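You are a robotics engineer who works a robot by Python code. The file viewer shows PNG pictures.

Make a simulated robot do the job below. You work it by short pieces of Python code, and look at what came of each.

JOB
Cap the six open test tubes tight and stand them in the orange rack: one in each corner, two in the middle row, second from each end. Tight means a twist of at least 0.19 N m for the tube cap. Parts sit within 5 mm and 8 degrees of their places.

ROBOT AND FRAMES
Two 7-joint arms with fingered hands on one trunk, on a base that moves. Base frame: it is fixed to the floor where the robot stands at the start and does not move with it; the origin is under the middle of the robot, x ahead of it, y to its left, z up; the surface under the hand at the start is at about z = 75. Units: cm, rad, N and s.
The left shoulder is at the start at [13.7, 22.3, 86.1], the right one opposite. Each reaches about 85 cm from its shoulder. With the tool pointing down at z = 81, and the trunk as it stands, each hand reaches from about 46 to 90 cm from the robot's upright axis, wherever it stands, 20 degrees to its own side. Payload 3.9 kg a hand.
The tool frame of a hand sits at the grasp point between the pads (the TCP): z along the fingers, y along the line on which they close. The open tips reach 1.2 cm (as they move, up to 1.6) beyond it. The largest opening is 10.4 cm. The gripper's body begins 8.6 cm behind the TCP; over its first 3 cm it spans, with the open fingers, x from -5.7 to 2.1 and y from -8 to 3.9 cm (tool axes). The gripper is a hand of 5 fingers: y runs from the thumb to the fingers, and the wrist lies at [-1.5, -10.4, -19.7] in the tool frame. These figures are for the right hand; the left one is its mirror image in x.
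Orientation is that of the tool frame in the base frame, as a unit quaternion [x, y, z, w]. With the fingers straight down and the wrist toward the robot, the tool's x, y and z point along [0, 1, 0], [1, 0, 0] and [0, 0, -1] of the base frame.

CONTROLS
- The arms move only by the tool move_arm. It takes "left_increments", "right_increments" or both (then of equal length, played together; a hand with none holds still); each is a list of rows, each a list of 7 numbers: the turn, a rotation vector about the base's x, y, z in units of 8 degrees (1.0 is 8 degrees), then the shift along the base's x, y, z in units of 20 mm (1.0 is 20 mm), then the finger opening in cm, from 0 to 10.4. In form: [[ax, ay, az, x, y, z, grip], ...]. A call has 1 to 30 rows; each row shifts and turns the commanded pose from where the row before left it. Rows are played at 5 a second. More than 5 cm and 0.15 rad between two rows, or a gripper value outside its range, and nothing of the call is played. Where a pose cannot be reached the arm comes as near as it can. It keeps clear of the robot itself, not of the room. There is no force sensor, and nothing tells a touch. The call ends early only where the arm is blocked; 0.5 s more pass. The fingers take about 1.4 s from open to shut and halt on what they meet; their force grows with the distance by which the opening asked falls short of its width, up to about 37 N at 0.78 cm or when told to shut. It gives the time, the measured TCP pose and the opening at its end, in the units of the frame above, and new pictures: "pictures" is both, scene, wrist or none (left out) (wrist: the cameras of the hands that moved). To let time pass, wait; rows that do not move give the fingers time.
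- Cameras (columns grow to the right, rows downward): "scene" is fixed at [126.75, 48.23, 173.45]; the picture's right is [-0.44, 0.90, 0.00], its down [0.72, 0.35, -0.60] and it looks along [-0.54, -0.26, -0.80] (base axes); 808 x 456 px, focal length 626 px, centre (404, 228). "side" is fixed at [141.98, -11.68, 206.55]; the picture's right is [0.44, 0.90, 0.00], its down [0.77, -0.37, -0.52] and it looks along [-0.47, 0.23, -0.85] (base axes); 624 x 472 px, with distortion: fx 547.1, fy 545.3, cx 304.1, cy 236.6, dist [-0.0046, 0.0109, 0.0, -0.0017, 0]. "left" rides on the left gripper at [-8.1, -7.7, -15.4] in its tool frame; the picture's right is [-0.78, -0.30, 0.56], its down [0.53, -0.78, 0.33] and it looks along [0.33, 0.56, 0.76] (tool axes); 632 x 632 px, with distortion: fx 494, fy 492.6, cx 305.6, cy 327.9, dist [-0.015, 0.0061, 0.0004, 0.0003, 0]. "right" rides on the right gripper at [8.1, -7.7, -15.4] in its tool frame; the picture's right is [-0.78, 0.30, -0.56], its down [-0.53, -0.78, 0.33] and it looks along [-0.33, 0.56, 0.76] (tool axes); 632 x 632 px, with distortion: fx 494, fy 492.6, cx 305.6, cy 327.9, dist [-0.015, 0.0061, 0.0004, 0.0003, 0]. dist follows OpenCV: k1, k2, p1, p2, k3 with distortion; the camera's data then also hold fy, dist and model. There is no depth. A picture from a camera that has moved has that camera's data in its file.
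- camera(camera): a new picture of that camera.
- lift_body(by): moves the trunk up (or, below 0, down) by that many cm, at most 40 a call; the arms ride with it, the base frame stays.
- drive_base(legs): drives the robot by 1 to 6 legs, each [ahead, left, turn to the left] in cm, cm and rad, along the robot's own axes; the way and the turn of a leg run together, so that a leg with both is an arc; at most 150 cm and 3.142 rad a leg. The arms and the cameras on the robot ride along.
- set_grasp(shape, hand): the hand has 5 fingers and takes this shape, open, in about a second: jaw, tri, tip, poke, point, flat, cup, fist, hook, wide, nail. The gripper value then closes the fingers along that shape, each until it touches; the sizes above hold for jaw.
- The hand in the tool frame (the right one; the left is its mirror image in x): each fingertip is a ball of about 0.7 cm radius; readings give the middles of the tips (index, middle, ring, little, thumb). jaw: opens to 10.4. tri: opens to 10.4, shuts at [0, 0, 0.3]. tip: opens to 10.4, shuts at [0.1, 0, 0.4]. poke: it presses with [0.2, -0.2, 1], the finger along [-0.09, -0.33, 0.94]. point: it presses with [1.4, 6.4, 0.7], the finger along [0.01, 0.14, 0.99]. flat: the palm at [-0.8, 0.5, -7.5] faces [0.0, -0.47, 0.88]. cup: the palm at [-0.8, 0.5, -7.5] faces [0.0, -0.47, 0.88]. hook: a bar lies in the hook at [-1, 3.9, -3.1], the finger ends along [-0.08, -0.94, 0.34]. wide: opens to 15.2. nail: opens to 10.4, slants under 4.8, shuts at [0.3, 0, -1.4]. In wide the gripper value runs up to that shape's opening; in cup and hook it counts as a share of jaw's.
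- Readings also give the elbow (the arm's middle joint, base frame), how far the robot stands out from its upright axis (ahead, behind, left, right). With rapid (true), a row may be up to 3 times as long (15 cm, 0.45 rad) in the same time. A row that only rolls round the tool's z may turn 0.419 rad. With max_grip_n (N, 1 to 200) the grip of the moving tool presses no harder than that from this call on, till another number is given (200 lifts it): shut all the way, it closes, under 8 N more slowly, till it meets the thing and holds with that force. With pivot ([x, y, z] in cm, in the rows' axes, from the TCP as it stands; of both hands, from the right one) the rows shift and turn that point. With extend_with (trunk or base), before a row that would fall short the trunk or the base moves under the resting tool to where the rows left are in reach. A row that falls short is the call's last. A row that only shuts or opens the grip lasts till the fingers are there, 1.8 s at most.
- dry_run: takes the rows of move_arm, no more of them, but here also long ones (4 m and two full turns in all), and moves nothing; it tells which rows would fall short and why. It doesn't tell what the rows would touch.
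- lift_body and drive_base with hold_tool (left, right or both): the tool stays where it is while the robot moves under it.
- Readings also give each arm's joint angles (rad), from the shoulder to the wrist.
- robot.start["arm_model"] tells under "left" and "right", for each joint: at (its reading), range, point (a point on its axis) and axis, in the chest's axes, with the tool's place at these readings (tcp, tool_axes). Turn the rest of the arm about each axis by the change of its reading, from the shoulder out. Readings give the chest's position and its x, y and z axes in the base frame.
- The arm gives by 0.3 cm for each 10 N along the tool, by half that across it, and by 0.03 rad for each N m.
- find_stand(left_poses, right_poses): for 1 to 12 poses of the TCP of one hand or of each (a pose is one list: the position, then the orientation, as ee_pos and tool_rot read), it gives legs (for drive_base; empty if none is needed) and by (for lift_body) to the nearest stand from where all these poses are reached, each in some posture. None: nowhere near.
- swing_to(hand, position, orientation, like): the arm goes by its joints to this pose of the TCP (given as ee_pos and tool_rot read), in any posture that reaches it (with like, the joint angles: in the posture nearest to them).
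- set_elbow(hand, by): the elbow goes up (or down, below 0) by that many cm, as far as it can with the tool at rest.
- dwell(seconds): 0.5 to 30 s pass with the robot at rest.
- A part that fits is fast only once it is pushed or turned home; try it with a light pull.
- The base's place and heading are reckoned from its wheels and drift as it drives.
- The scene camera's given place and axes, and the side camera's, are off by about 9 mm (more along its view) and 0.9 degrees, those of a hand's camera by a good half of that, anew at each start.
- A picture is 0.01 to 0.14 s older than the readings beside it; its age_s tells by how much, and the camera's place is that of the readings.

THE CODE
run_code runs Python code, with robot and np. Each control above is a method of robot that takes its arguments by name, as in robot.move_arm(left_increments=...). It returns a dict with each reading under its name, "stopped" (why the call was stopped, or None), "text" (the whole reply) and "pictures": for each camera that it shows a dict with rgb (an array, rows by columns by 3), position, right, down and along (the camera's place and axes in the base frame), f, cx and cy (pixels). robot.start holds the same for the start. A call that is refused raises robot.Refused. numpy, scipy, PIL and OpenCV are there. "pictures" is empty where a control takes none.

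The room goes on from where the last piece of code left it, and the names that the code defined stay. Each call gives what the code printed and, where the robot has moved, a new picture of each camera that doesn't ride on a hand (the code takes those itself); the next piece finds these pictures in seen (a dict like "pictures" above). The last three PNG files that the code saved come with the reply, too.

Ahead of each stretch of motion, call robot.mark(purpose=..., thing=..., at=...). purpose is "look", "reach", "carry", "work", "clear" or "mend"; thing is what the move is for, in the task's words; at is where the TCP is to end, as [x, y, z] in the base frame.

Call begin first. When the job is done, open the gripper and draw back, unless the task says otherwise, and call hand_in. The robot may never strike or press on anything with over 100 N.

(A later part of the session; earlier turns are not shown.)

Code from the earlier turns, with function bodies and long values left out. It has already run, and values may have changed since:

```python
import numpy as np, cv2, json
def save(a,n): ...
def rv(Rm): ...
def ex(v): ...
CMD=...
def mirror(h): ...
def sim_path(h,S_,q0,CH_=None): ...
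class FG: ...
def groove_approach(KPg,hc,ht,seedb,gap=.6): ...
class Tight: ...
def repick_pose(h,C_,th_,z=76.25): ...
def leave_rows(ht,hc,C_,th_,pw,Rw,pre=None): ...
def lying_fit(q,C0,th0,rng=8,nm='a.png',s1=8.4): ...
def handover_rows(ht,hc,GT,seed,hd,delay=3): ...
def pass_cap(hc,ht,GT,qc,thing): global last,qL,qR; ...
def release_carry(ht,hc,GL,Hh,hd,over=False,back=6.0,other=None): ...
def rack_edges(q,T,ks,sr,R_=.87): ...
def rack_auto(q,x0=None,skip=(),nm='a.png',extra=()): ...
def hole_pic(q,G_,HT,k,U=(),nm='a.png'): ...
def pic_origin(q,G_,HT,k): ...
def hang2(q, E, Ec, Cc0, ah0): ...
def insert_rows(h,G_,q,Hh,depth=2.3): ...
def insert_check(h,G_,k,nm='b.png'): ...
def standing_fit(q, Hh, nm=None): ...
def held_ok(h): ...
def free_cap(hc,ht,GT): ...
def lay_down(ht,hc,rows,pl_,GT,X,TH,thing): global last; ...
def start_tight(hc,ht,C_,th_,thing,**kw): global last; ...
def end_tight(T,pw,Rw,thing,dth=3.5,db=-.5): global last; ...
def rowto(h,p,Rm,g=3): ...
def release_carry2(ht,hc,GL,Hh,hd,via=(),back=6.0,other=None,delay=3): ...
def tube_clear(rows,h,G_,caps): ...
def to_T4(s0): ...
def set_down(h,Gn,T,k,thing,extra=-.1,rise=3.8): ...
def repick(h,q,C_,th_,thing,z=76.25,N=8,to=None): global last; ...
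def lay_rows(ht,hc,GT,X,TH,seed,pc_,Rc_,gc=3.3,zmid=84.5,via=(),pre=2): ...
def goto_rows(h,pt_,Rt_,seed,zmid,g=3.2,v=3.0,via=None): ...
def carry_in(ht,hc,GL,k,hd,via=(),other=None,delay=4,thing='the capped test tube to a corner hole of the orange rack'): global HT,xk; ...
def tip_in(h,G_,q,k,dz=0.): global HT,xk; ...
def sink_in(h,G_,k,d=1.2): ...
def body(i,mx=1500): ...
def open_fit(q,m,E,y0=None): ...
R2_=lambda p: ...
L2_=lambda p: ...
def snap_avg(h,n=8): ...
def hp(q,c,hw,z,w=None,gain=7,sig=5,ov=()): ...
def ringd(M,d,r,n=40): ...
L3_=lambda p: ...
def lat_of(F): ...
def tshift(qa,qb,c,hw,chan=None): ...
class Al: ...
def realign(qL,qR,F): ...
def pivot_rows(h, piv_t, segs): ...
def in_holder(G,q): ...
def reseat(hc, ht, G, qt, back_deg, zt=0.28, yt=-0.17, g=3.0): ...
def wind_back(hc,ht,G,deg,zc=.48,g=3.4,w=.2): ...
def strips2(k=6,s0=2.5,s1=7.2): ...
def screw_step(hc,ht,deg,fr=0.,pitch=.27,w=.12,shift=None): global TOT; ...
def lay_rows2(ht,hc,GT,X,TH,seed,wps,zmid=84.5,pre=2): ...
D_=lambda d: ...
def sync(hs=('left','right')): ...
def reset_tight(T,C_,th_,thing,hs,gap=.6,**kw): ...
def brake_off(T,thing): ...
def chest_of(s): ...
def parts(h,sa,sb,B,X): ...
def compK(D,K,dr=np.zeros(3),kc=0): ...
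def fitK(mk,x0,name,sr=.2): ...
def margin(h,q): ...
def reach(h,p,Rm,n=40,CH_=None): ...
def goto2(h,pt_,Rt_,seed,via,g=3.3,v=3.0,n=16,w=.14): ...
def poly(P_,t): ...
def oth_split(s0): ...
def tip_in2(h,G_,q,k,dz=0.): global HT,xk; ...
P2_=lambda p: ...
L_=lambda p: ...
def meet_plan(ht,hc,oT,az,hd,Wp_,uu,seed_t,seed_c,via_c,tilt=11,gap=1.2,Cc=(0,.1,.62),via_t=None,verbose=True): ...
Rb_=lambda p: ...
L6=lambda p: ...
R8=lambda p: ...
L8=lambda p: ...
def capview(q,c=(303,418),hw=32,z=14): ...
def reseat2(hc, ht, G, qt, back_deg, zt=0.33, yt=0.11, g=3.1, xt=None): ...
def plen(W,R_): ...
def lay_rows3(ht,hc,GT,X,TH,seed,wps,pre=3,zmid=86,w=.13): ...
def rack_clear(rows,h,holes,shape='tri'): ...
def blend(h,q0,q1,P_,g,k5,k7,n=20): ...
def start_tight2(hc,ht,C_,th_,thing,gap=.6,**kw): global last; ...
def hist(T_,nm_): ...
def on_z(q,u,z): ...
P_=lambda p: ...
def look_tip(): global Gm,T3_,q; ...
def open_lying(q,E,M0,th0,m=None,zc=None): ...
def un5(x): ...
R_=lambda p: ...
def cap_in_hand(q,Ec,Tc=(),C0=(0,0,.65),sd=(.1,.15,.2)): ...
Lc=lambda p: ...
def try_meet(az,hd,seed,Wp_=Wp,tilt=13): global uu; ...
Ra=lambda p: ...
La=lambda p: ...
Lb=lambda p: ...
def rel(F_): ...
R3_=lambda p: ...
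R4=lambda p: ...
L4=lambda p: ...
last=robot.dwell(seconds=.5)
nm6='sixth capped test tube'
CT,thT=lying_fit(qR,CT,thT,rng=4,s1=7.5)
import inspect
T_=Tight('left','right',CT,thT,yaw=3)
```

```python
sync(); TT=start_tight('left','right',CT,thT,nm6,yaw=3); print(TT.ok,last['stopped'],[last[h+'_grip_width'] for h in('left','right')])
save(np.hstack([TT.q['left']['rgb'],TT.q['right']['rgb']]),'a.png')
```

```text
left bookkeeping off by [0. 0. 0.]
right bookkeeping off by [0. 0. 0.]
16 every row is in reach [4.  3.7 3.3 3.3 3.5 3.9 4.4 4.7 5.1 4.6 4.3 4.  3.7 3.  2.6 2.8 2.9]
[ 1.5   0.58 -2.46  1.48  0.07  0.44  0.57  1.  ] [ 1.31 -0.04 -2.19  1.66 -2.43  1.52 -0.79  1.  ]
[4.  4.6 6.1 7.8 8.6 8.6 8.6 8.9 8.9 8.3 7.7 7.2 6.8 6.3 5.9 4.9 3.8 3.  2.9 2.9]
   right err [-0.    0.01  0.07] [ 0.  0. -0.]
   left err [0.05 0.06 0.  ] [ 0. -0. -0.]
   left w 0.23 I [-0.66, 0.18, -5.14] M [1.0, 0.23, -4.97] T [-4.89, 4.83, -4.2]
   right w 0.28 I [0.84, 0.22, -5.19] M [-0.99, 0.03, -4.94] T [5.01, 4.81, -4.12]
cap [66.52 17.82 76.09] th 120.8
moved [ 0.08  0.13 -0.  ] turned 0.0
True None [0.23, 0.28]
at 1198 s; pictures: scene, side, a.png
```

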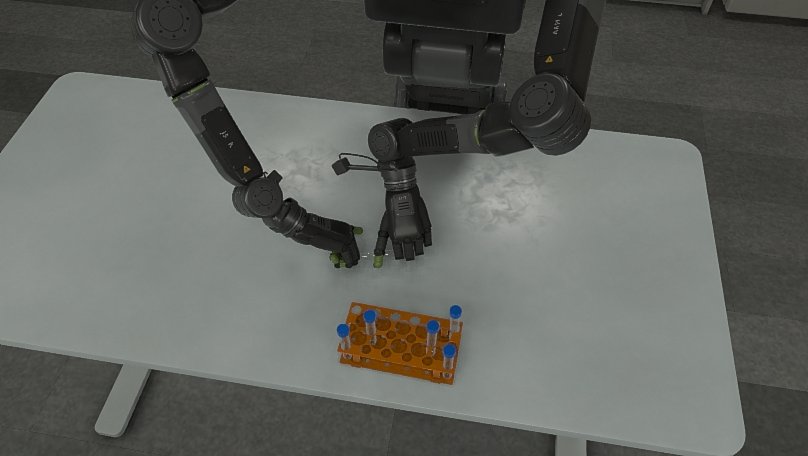

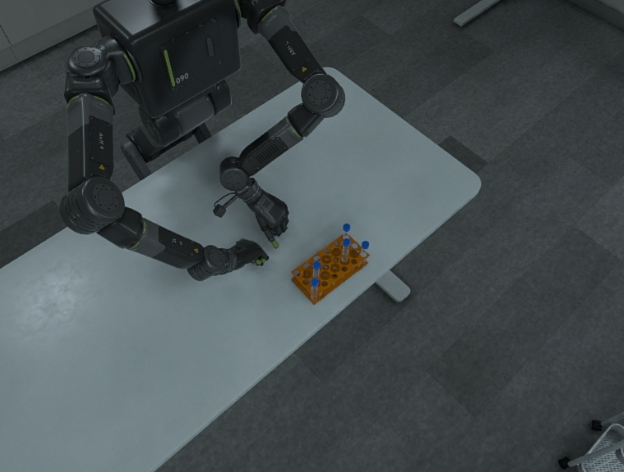

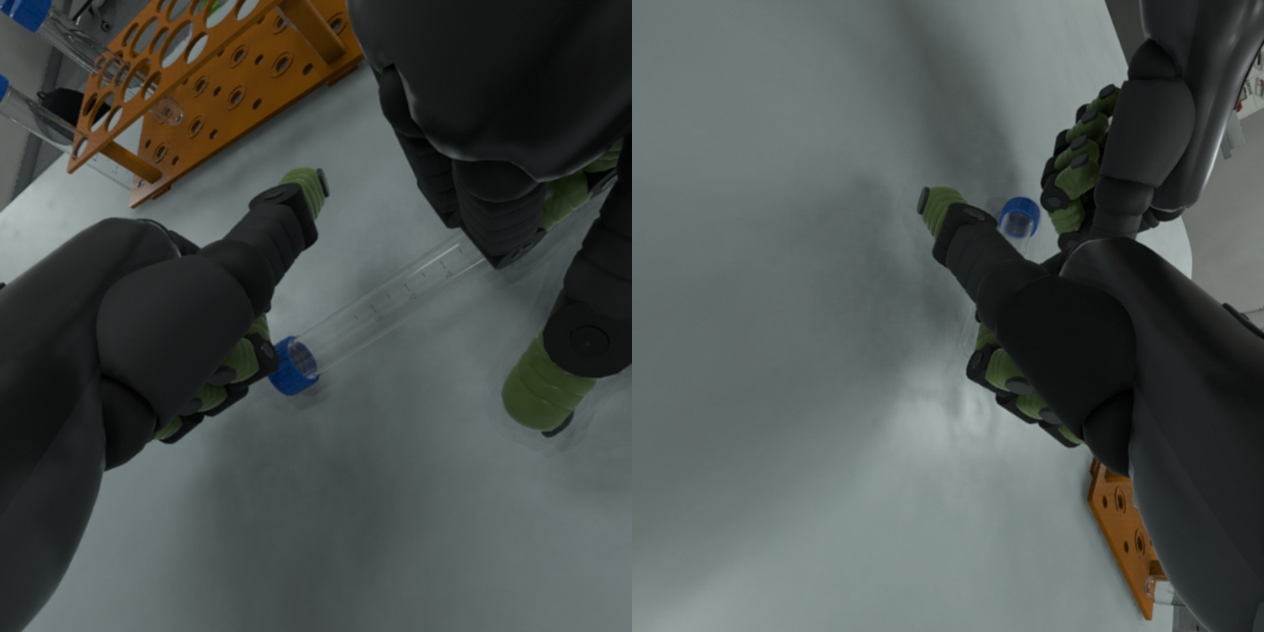

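```python
TT.errs('hover')
TT.press(Nc=52,Nb=55,pre=1); print(last['stopped']); TT.pics(2)
C2,t2=lying_fit(TT.q['left'],TT.C,TT.th,rng=4,s1=6.5,nm='c.png'); print('moved',np.round(TT.B@(C2-TT.C),2),'turned %.1f'%np.degrees(t2-TT.th))
```

```text
hover left  err [0.07 0.09 0.14] mrad [-4.  2. -1.] force (a,b,z) [2. 1. 4.] at [0.07 0.09 0.74] tips [[-0.66, 0.18, -5.14], [1.0, 0.23, -4.97], [2.71, -0.06, -5.4]]
  hover right err [ 0.   -0.02  0.04] mrad [ 1.  1. -0.] force (a,b,z) [-0. -1.  1.] at [ 0.   -0.02  0.64] tips [[0.84, 0.22, -5.19], [-0.99, 0.03, -4.94], [-2.71, -0.1, -5.41]]
2.8
   left err [ 0.54 -0.11  1.83] [ 0.   -0.04 -0.  ]
   right err [-0.08  0.7   2.19] [0.04 0.02 0.  ]
  pressed left  err [-0.42  0.42  1.91] mrad [-32. -16.  -3.] force (a,b,z) [ 2.  2. 48.] at [ 0.06  0.14 -0.22] tips [[-0.79, 0.21, -5.46], [1.0, 0.23, -4.97], [2.71, -0.06, -5.4]]
  pressed right err [0.58 0.28 2.19] mrad [-4. 46.  2.] force (a,b,z) [ 6. -1. 52.] at [ 0.18 -0.01 -0.19] tips [[0.68, 0.18, -5.16], [-0.95, 0.27, -5.04], [-2.71, -0.1, -5.41]]
None
cap [66.37 17.7  76.09] th 121.2
moved [ 0.05 -0.06 -0.  ] turned 0.4
at 1200 s; pictures: scene, side, a.png, b.png, c.png
```

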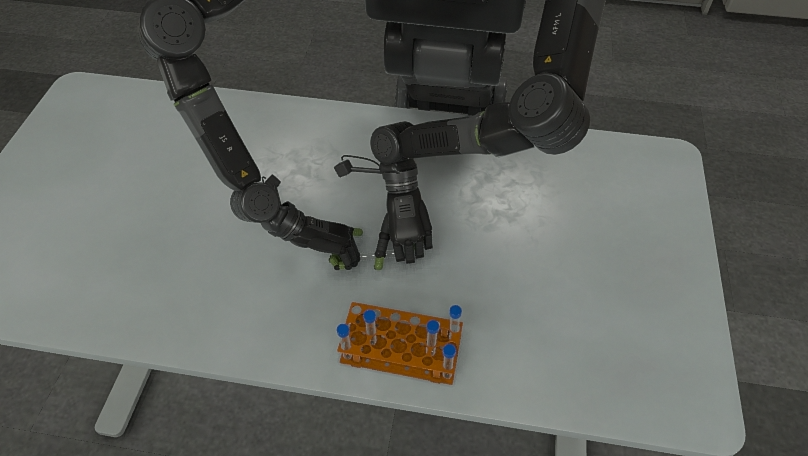

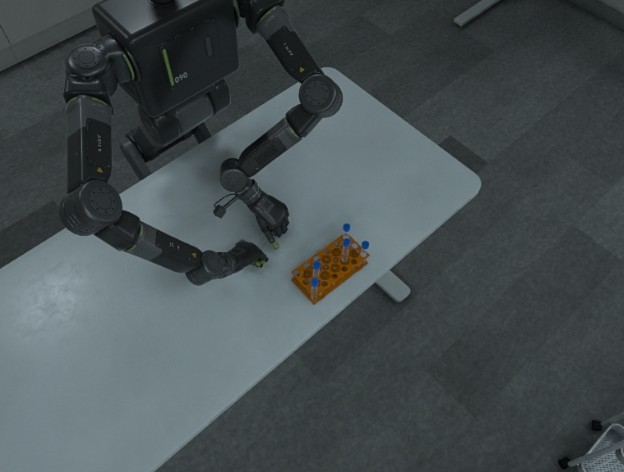

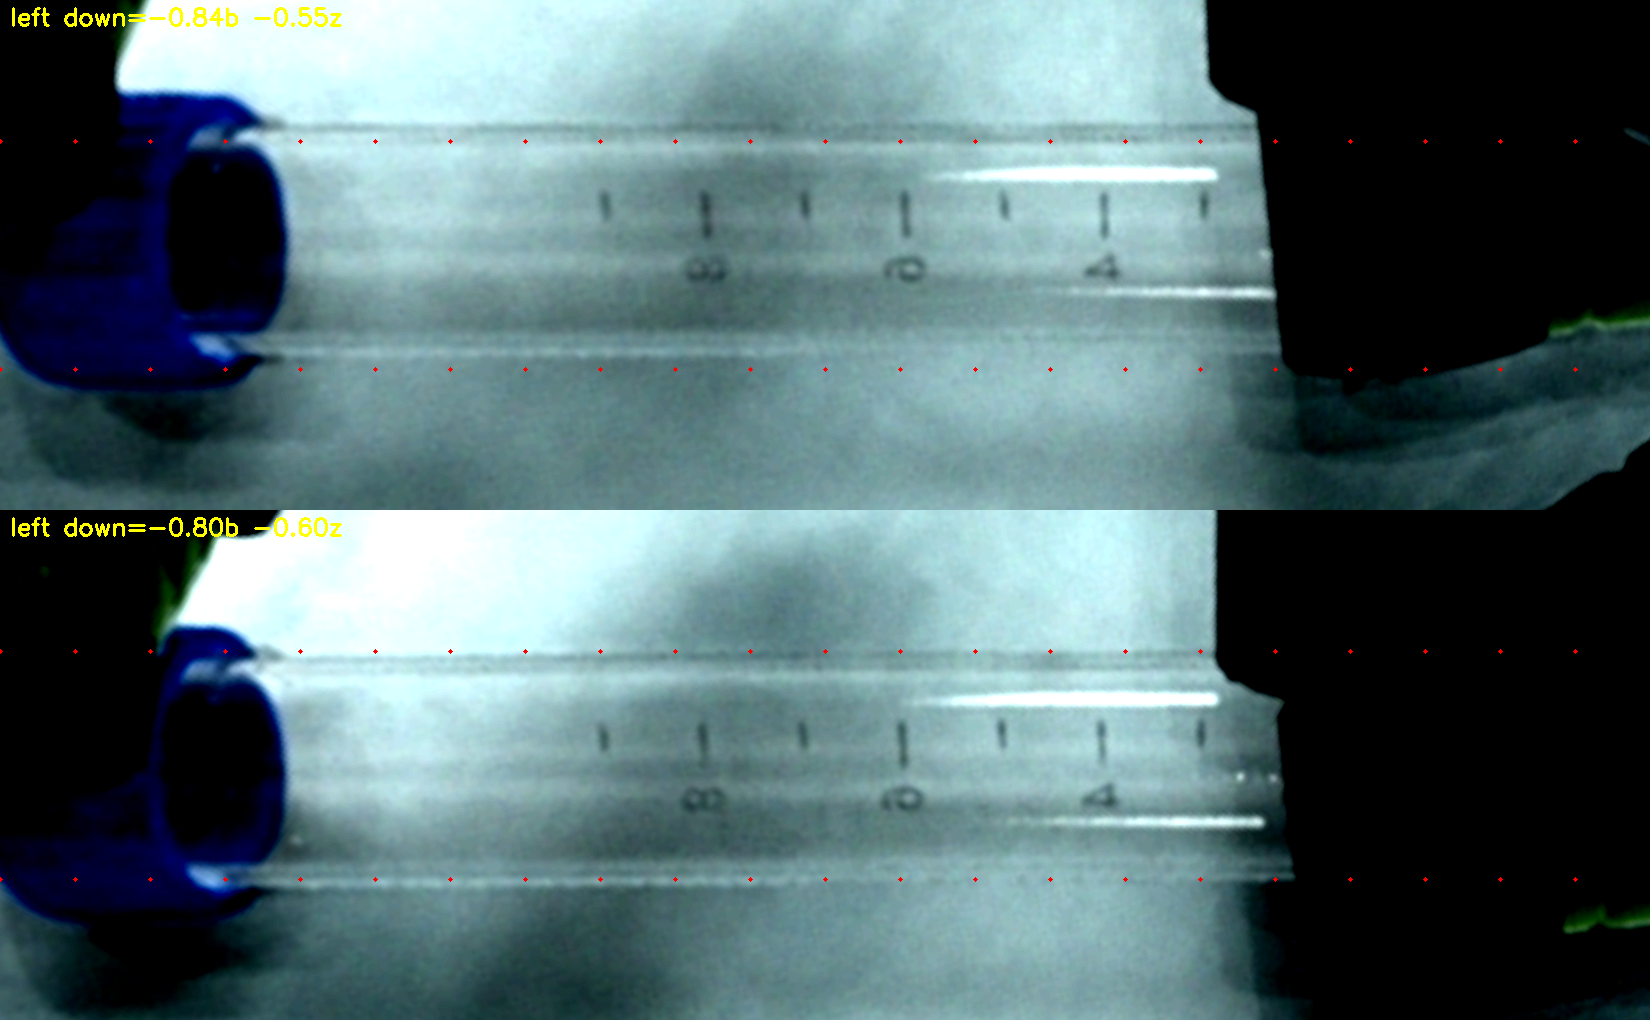

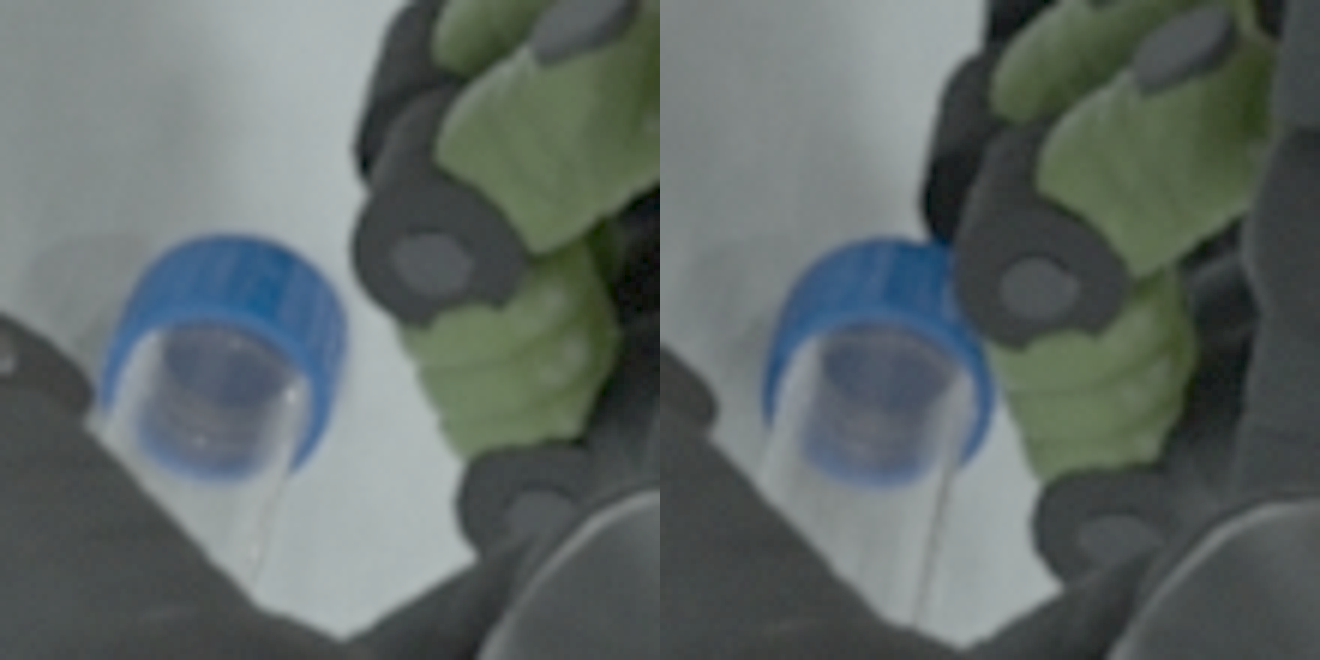

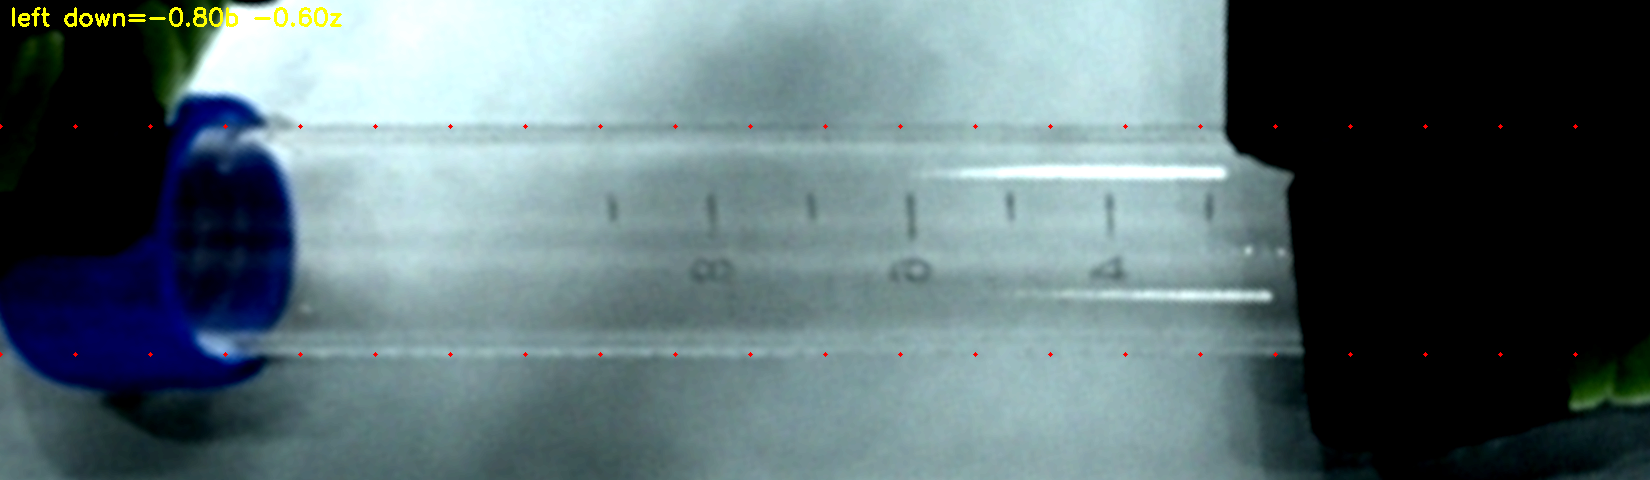

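```python
print(len(TT.S))
TT.roll(Fb=21,db=.15,dc=1.3,ub=-.03,uc=-.05); print(last['stopped']); TT.pics(2)
C2,t2=lying_fit(TT.q['left'],TT.C-TT.b*.7,TT.th+np.radians(5),rng=4,s1=6.5,nm=None); print('moved',np.round(TT.B@(C2-TT.C),2),'turned %.1f'%np.degrees(t2-TT.th))
```

```text
2
   right err [-0.51  0.41  1.92] [0.05 0.02 0.01]
   left err [1.05 0.15 2.03] [ 0.01 -0.05  0.01]
  rolled left  err [-0.36  1.02  2.19] mrad [-46. -20.   6.] force (a,b,z) [ 3. 14. 55.] at [-0.09 -1.25 -0.05] tips [[-0.78, 0.07, -5.31], [1.0, 0.23, -4.97], [2.71, -0.06, -5.4]]
  rolled right err [ 0.59 -0.28  2.  ] mrad [-13.  50.  14.] force (a,b,z) [  6. -16.  49.] at [ 0.21  0.04 -0.41] tips [[0.68, 0.18, -5.16], [-0.95, 0.17, -4.84], [-2.71, -0.1, -5.41]]
None
cap [65.84 17.27 76.09] th 128.6
moved [-0.04 -0.73 -0.01] turned 7.8
at 1203 s; pictures: scene, side, a.png, b.png
```

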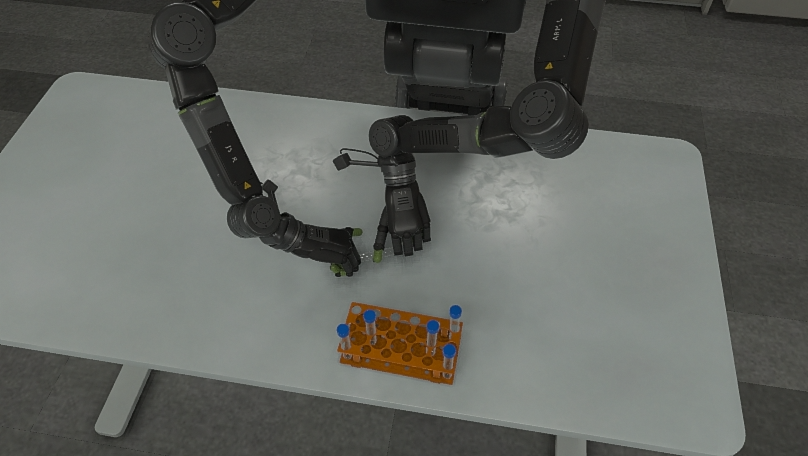

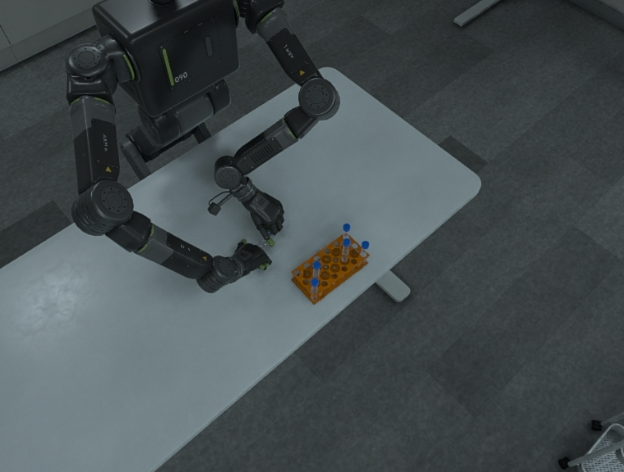

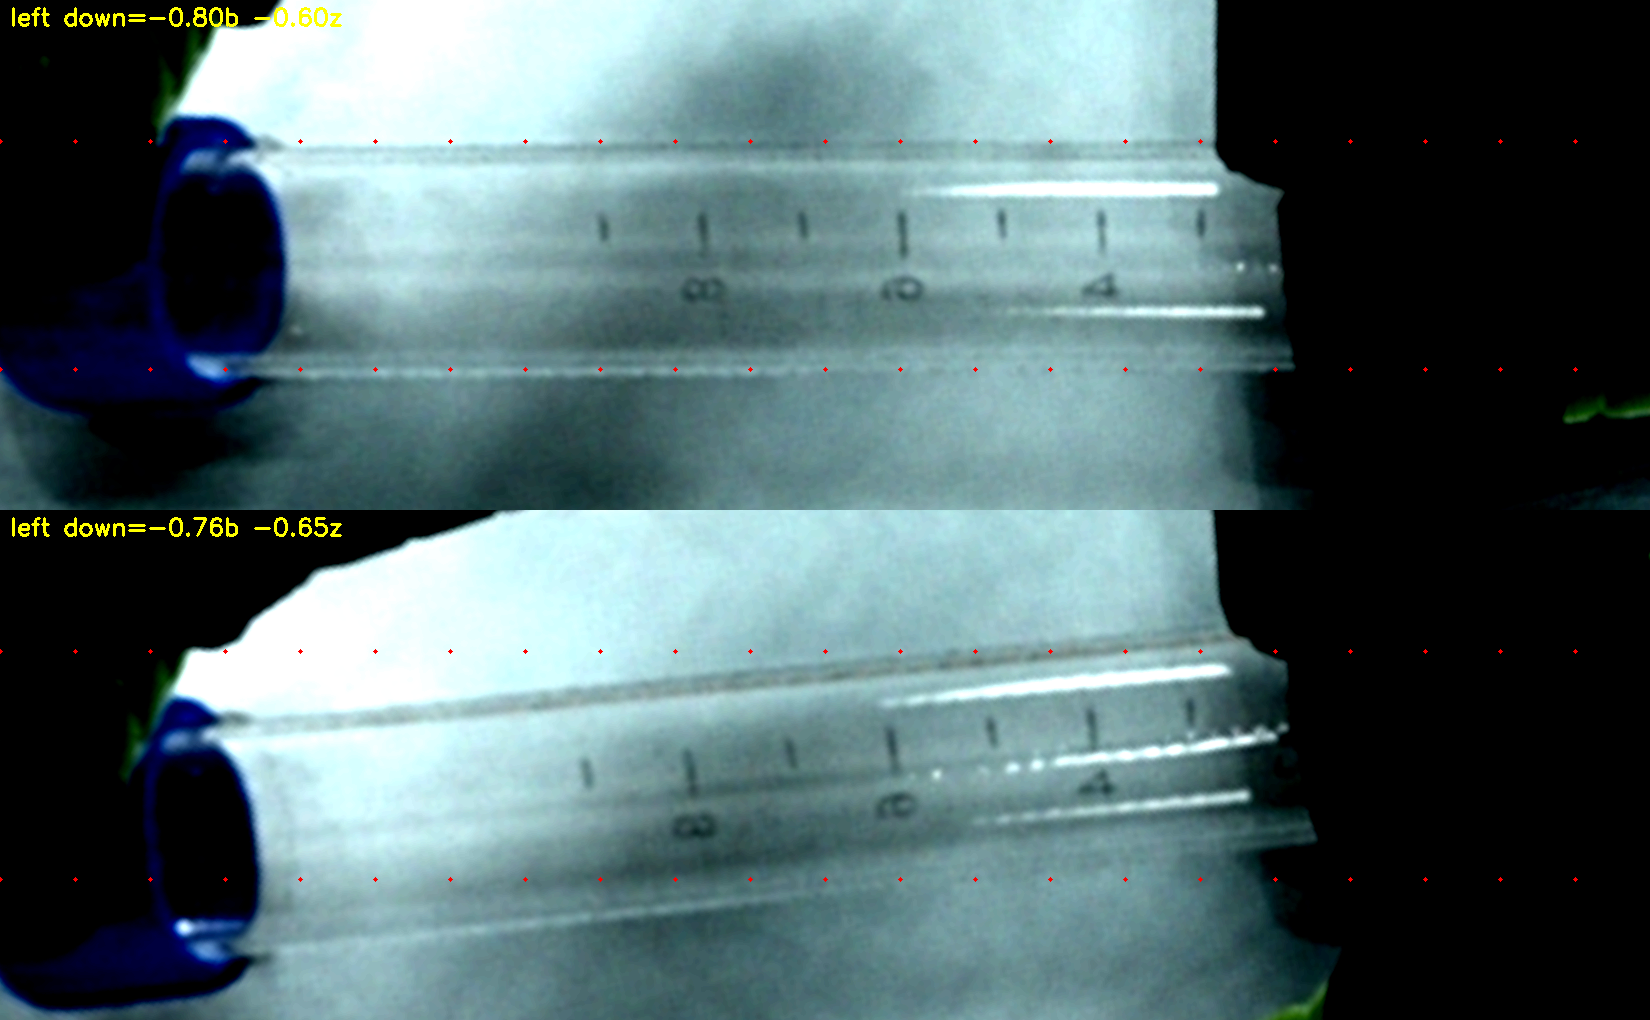

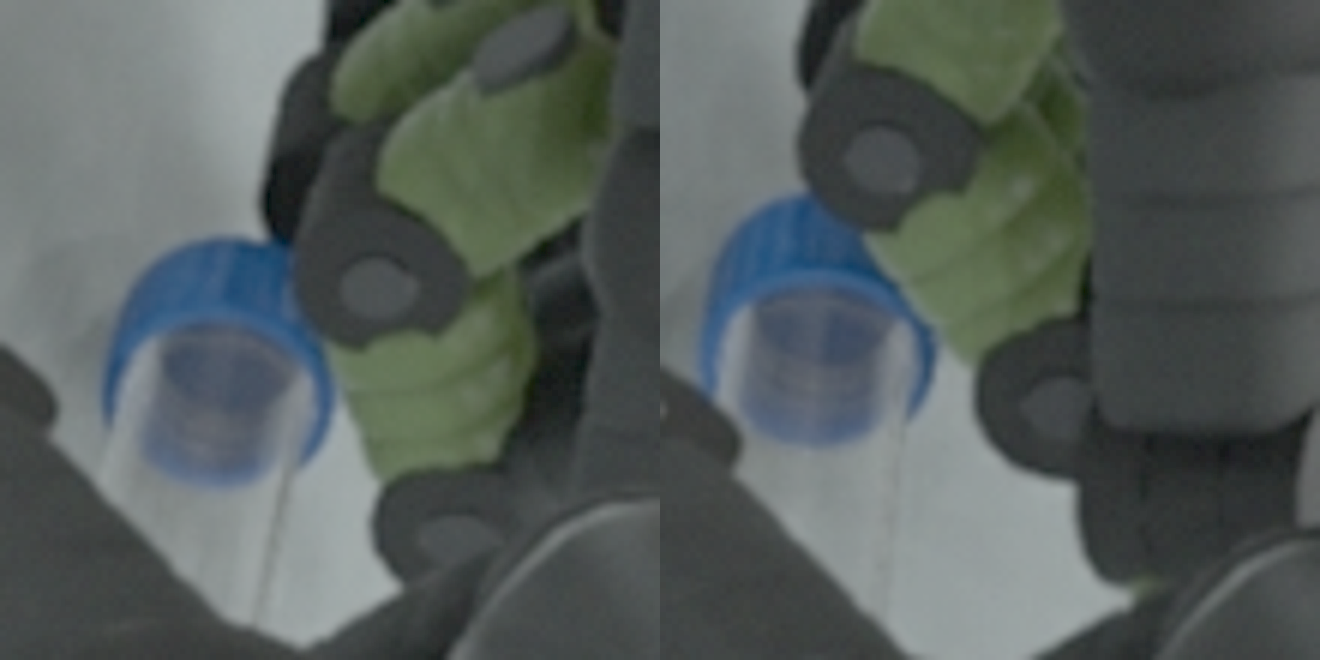

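```python
TT.roll(Fb=3,Fc=6,db=.15,dc=1.0,turn=3,uc=.2,ub=-.03); print(last['stopped']); TT.pics(3); hist(TT,'T5')
C2,t2=lying_fit(TT.q['left'],TT.C-TT.b*1.3,TT.th+np.radians(12),rng=4,s1=6.5,nm=None); print('moved',np.round(TT.B@(C2-TT.C),2),'turned %.1f'%np.degrees(t2-TT.th))
```

```text
right err [-0.58  0.14  2.03] [0.05 0.02 0.02]
   left err [0.87 0.05 1.89] [ 0.01 -0.05  0.01]
  rolled left  err [-0.45  0.77  2.01] mrad [-50. -20.   7.] force (a,b,z) [ 3.  9. 53.] at [-0.25 -2.77 -0.06] tips [[-0.86, 0.19, -5.14], [1.0, 0.23, -4.97], [2.71, -0.06, -5.4]]
  rolled right err [ 0.44 -0.39  2.  ] mrad [-8. 49. 17.] force (a,b,z) [  3. -19.  50.] at [ 0.06  0.08 -0.45] tips [[0.76, 0.04, -5.08], [-0.97, 0.07, -5.03], [-2.71, -0.1, -5.41]]
None
T5 0 l F[2. 1. 4.] e[0.07 0.09 0.14] w[-4.  2. -1.] at b 0.09 | r F[-0. -1.  1.] e[ 0.   -0.02  0.04] w[ 1.  1. -0.] at b -0.02
T5 1 l F[ 1.  2. 47.] e[-0.42  0.42  1.91] w[-32. -16.  -3.] at b 0.14 | r F[ 7. -2. 53.] e[0.58 0.28 2.19] w[-4. 46.  2.] at b -0.01
T5 2 l F[ 1. 15. 53.] e[-0.36  1.02  2.19] w[-46. -20.   6.] at b -1.25 | r F[  7. -20.  51.] e[ 0.59 -0.28  2.  ] w[-13.  50.  14.] at b 0.04
T5 3 l F[ 1. 11. 48.] e[-0.45  0.77  2.01] w[-50. -20.   7.] at b -2.77 | r F[  4. -23.  51.] e[ 0.44 -0.39  2.  ] w[-8. 49. 17.] at b 0.08
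cap [65.02 16.41 76.09] th 133.8
moved [-0.36 -1.87 -0.  ] turned 13.0
at 1205 s; pictures: scene, side, a.png, b.png
```

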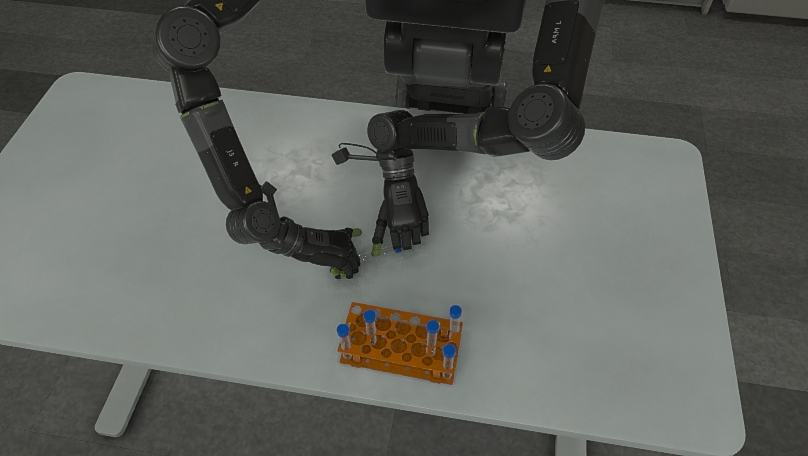

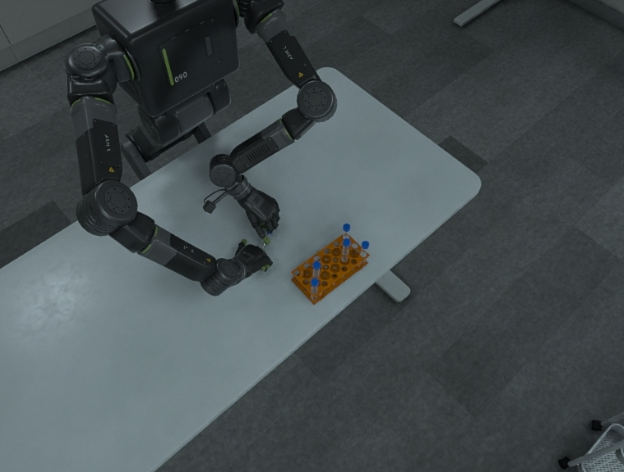

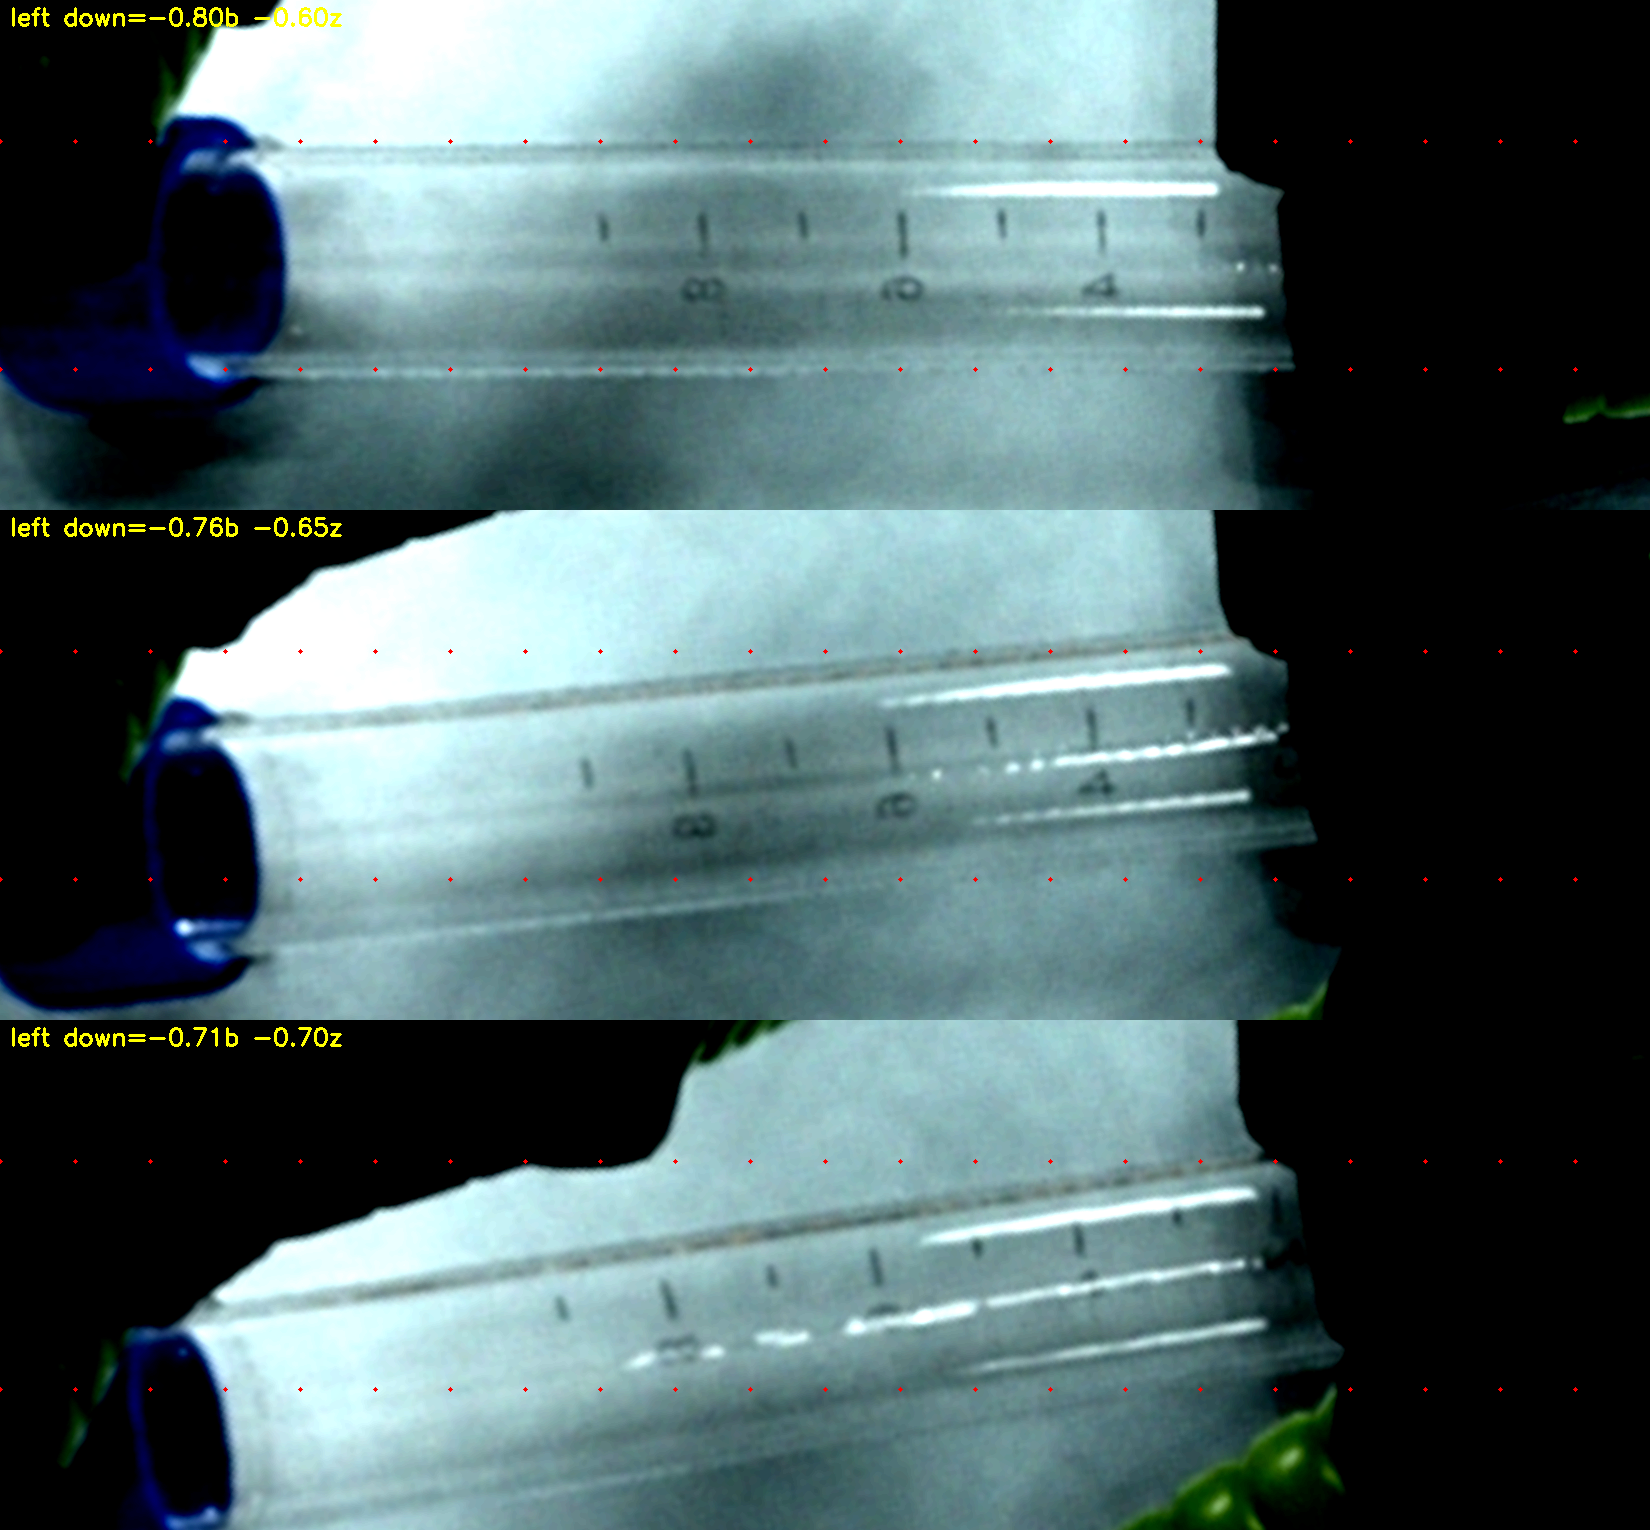

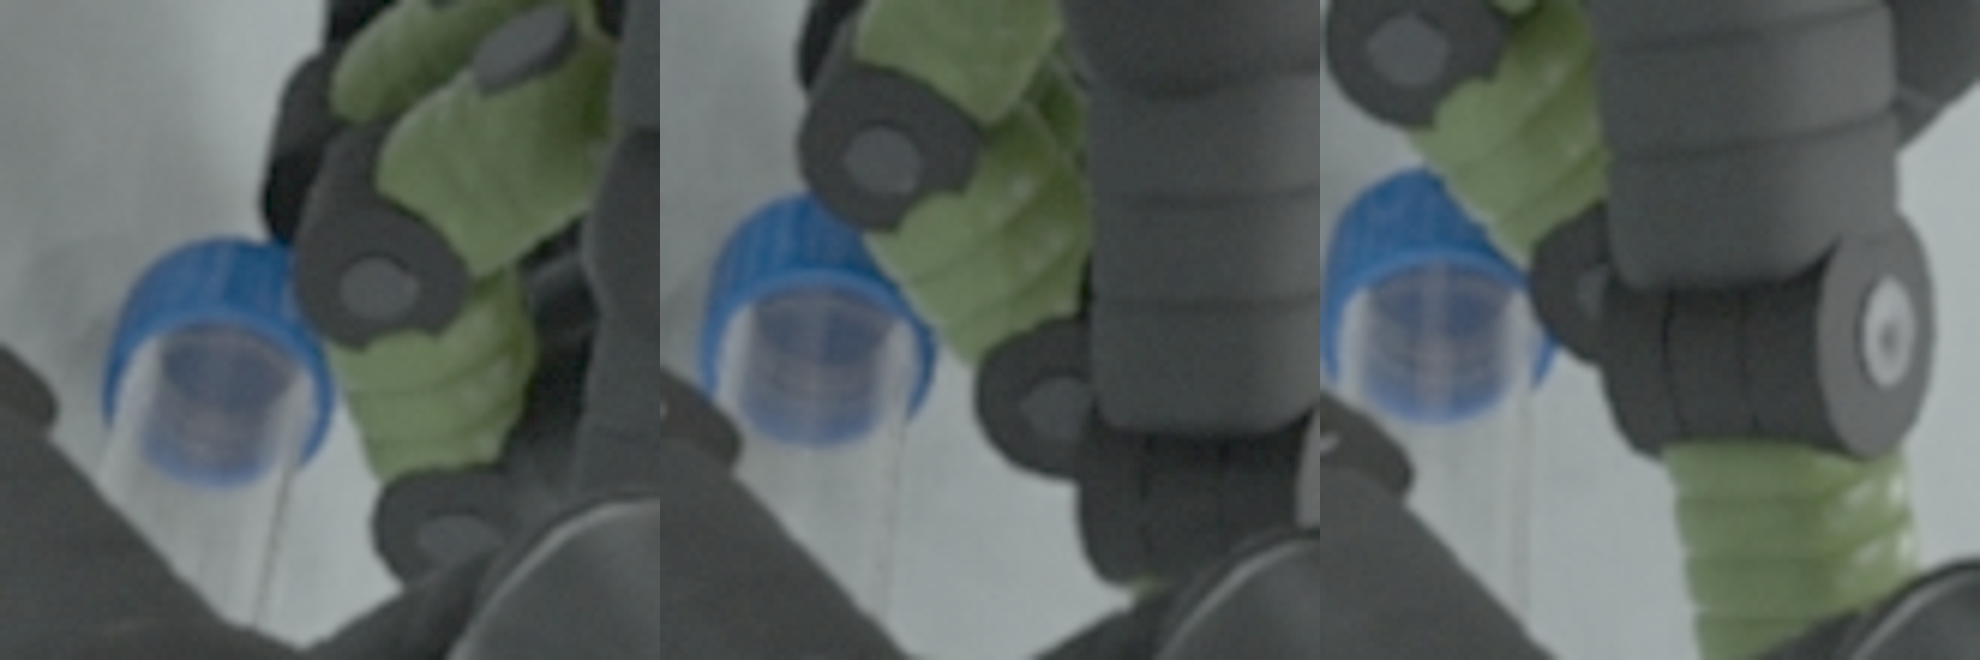

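```python
brake_off(TT,nm6)
C2,t2=lying_fit(TT.q['left'],C2,t2,rng=4,s1=6.5,nm='c.png'); print('moved',np.round(TT.B@(C2-TT.C),2),'turned %.1f'%np.degrees(t2-TT.th))
T_=Tight('left','right',C2,t2,yaw=3)
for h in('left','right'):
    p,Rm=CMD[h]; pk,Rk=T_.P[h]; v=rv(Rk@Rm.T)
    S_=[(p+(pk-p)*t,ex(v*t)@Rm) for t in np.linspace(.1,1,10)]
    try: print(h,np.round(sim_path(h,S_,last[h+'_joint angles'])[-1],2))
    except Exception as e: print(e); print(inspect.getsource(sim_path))
```

```text
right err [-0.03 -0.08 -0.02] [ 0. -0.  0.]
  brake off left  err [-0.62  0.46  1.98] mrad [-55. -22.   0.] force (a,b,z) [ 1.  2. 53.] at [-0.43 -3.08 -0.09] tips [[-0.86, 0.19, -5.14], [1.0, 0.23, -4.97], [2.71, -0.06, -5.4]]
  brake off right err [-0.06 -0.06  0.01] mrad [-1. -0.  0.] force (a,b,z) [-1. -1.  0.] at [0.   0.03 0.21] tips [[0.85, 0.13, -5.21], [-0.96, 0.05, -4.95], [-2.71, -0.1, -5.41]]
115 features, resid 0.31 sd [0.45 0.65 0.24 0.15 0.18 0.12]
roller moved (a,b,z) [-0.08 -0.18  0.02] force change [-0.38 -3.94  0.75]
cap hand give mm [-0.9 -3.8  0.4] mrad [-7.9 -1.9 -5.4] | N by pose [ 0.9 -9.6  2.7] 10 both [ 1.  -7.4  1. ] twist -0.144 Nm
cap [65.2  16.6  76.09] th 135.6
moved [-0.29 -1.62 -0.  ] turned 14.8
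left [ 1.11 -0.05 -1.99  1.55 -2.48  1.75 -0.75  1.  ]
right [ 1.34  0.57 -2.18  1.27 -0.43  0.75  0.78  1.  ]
at 1207 s; pictures: scene, side, a.png, b.png, c.png
```

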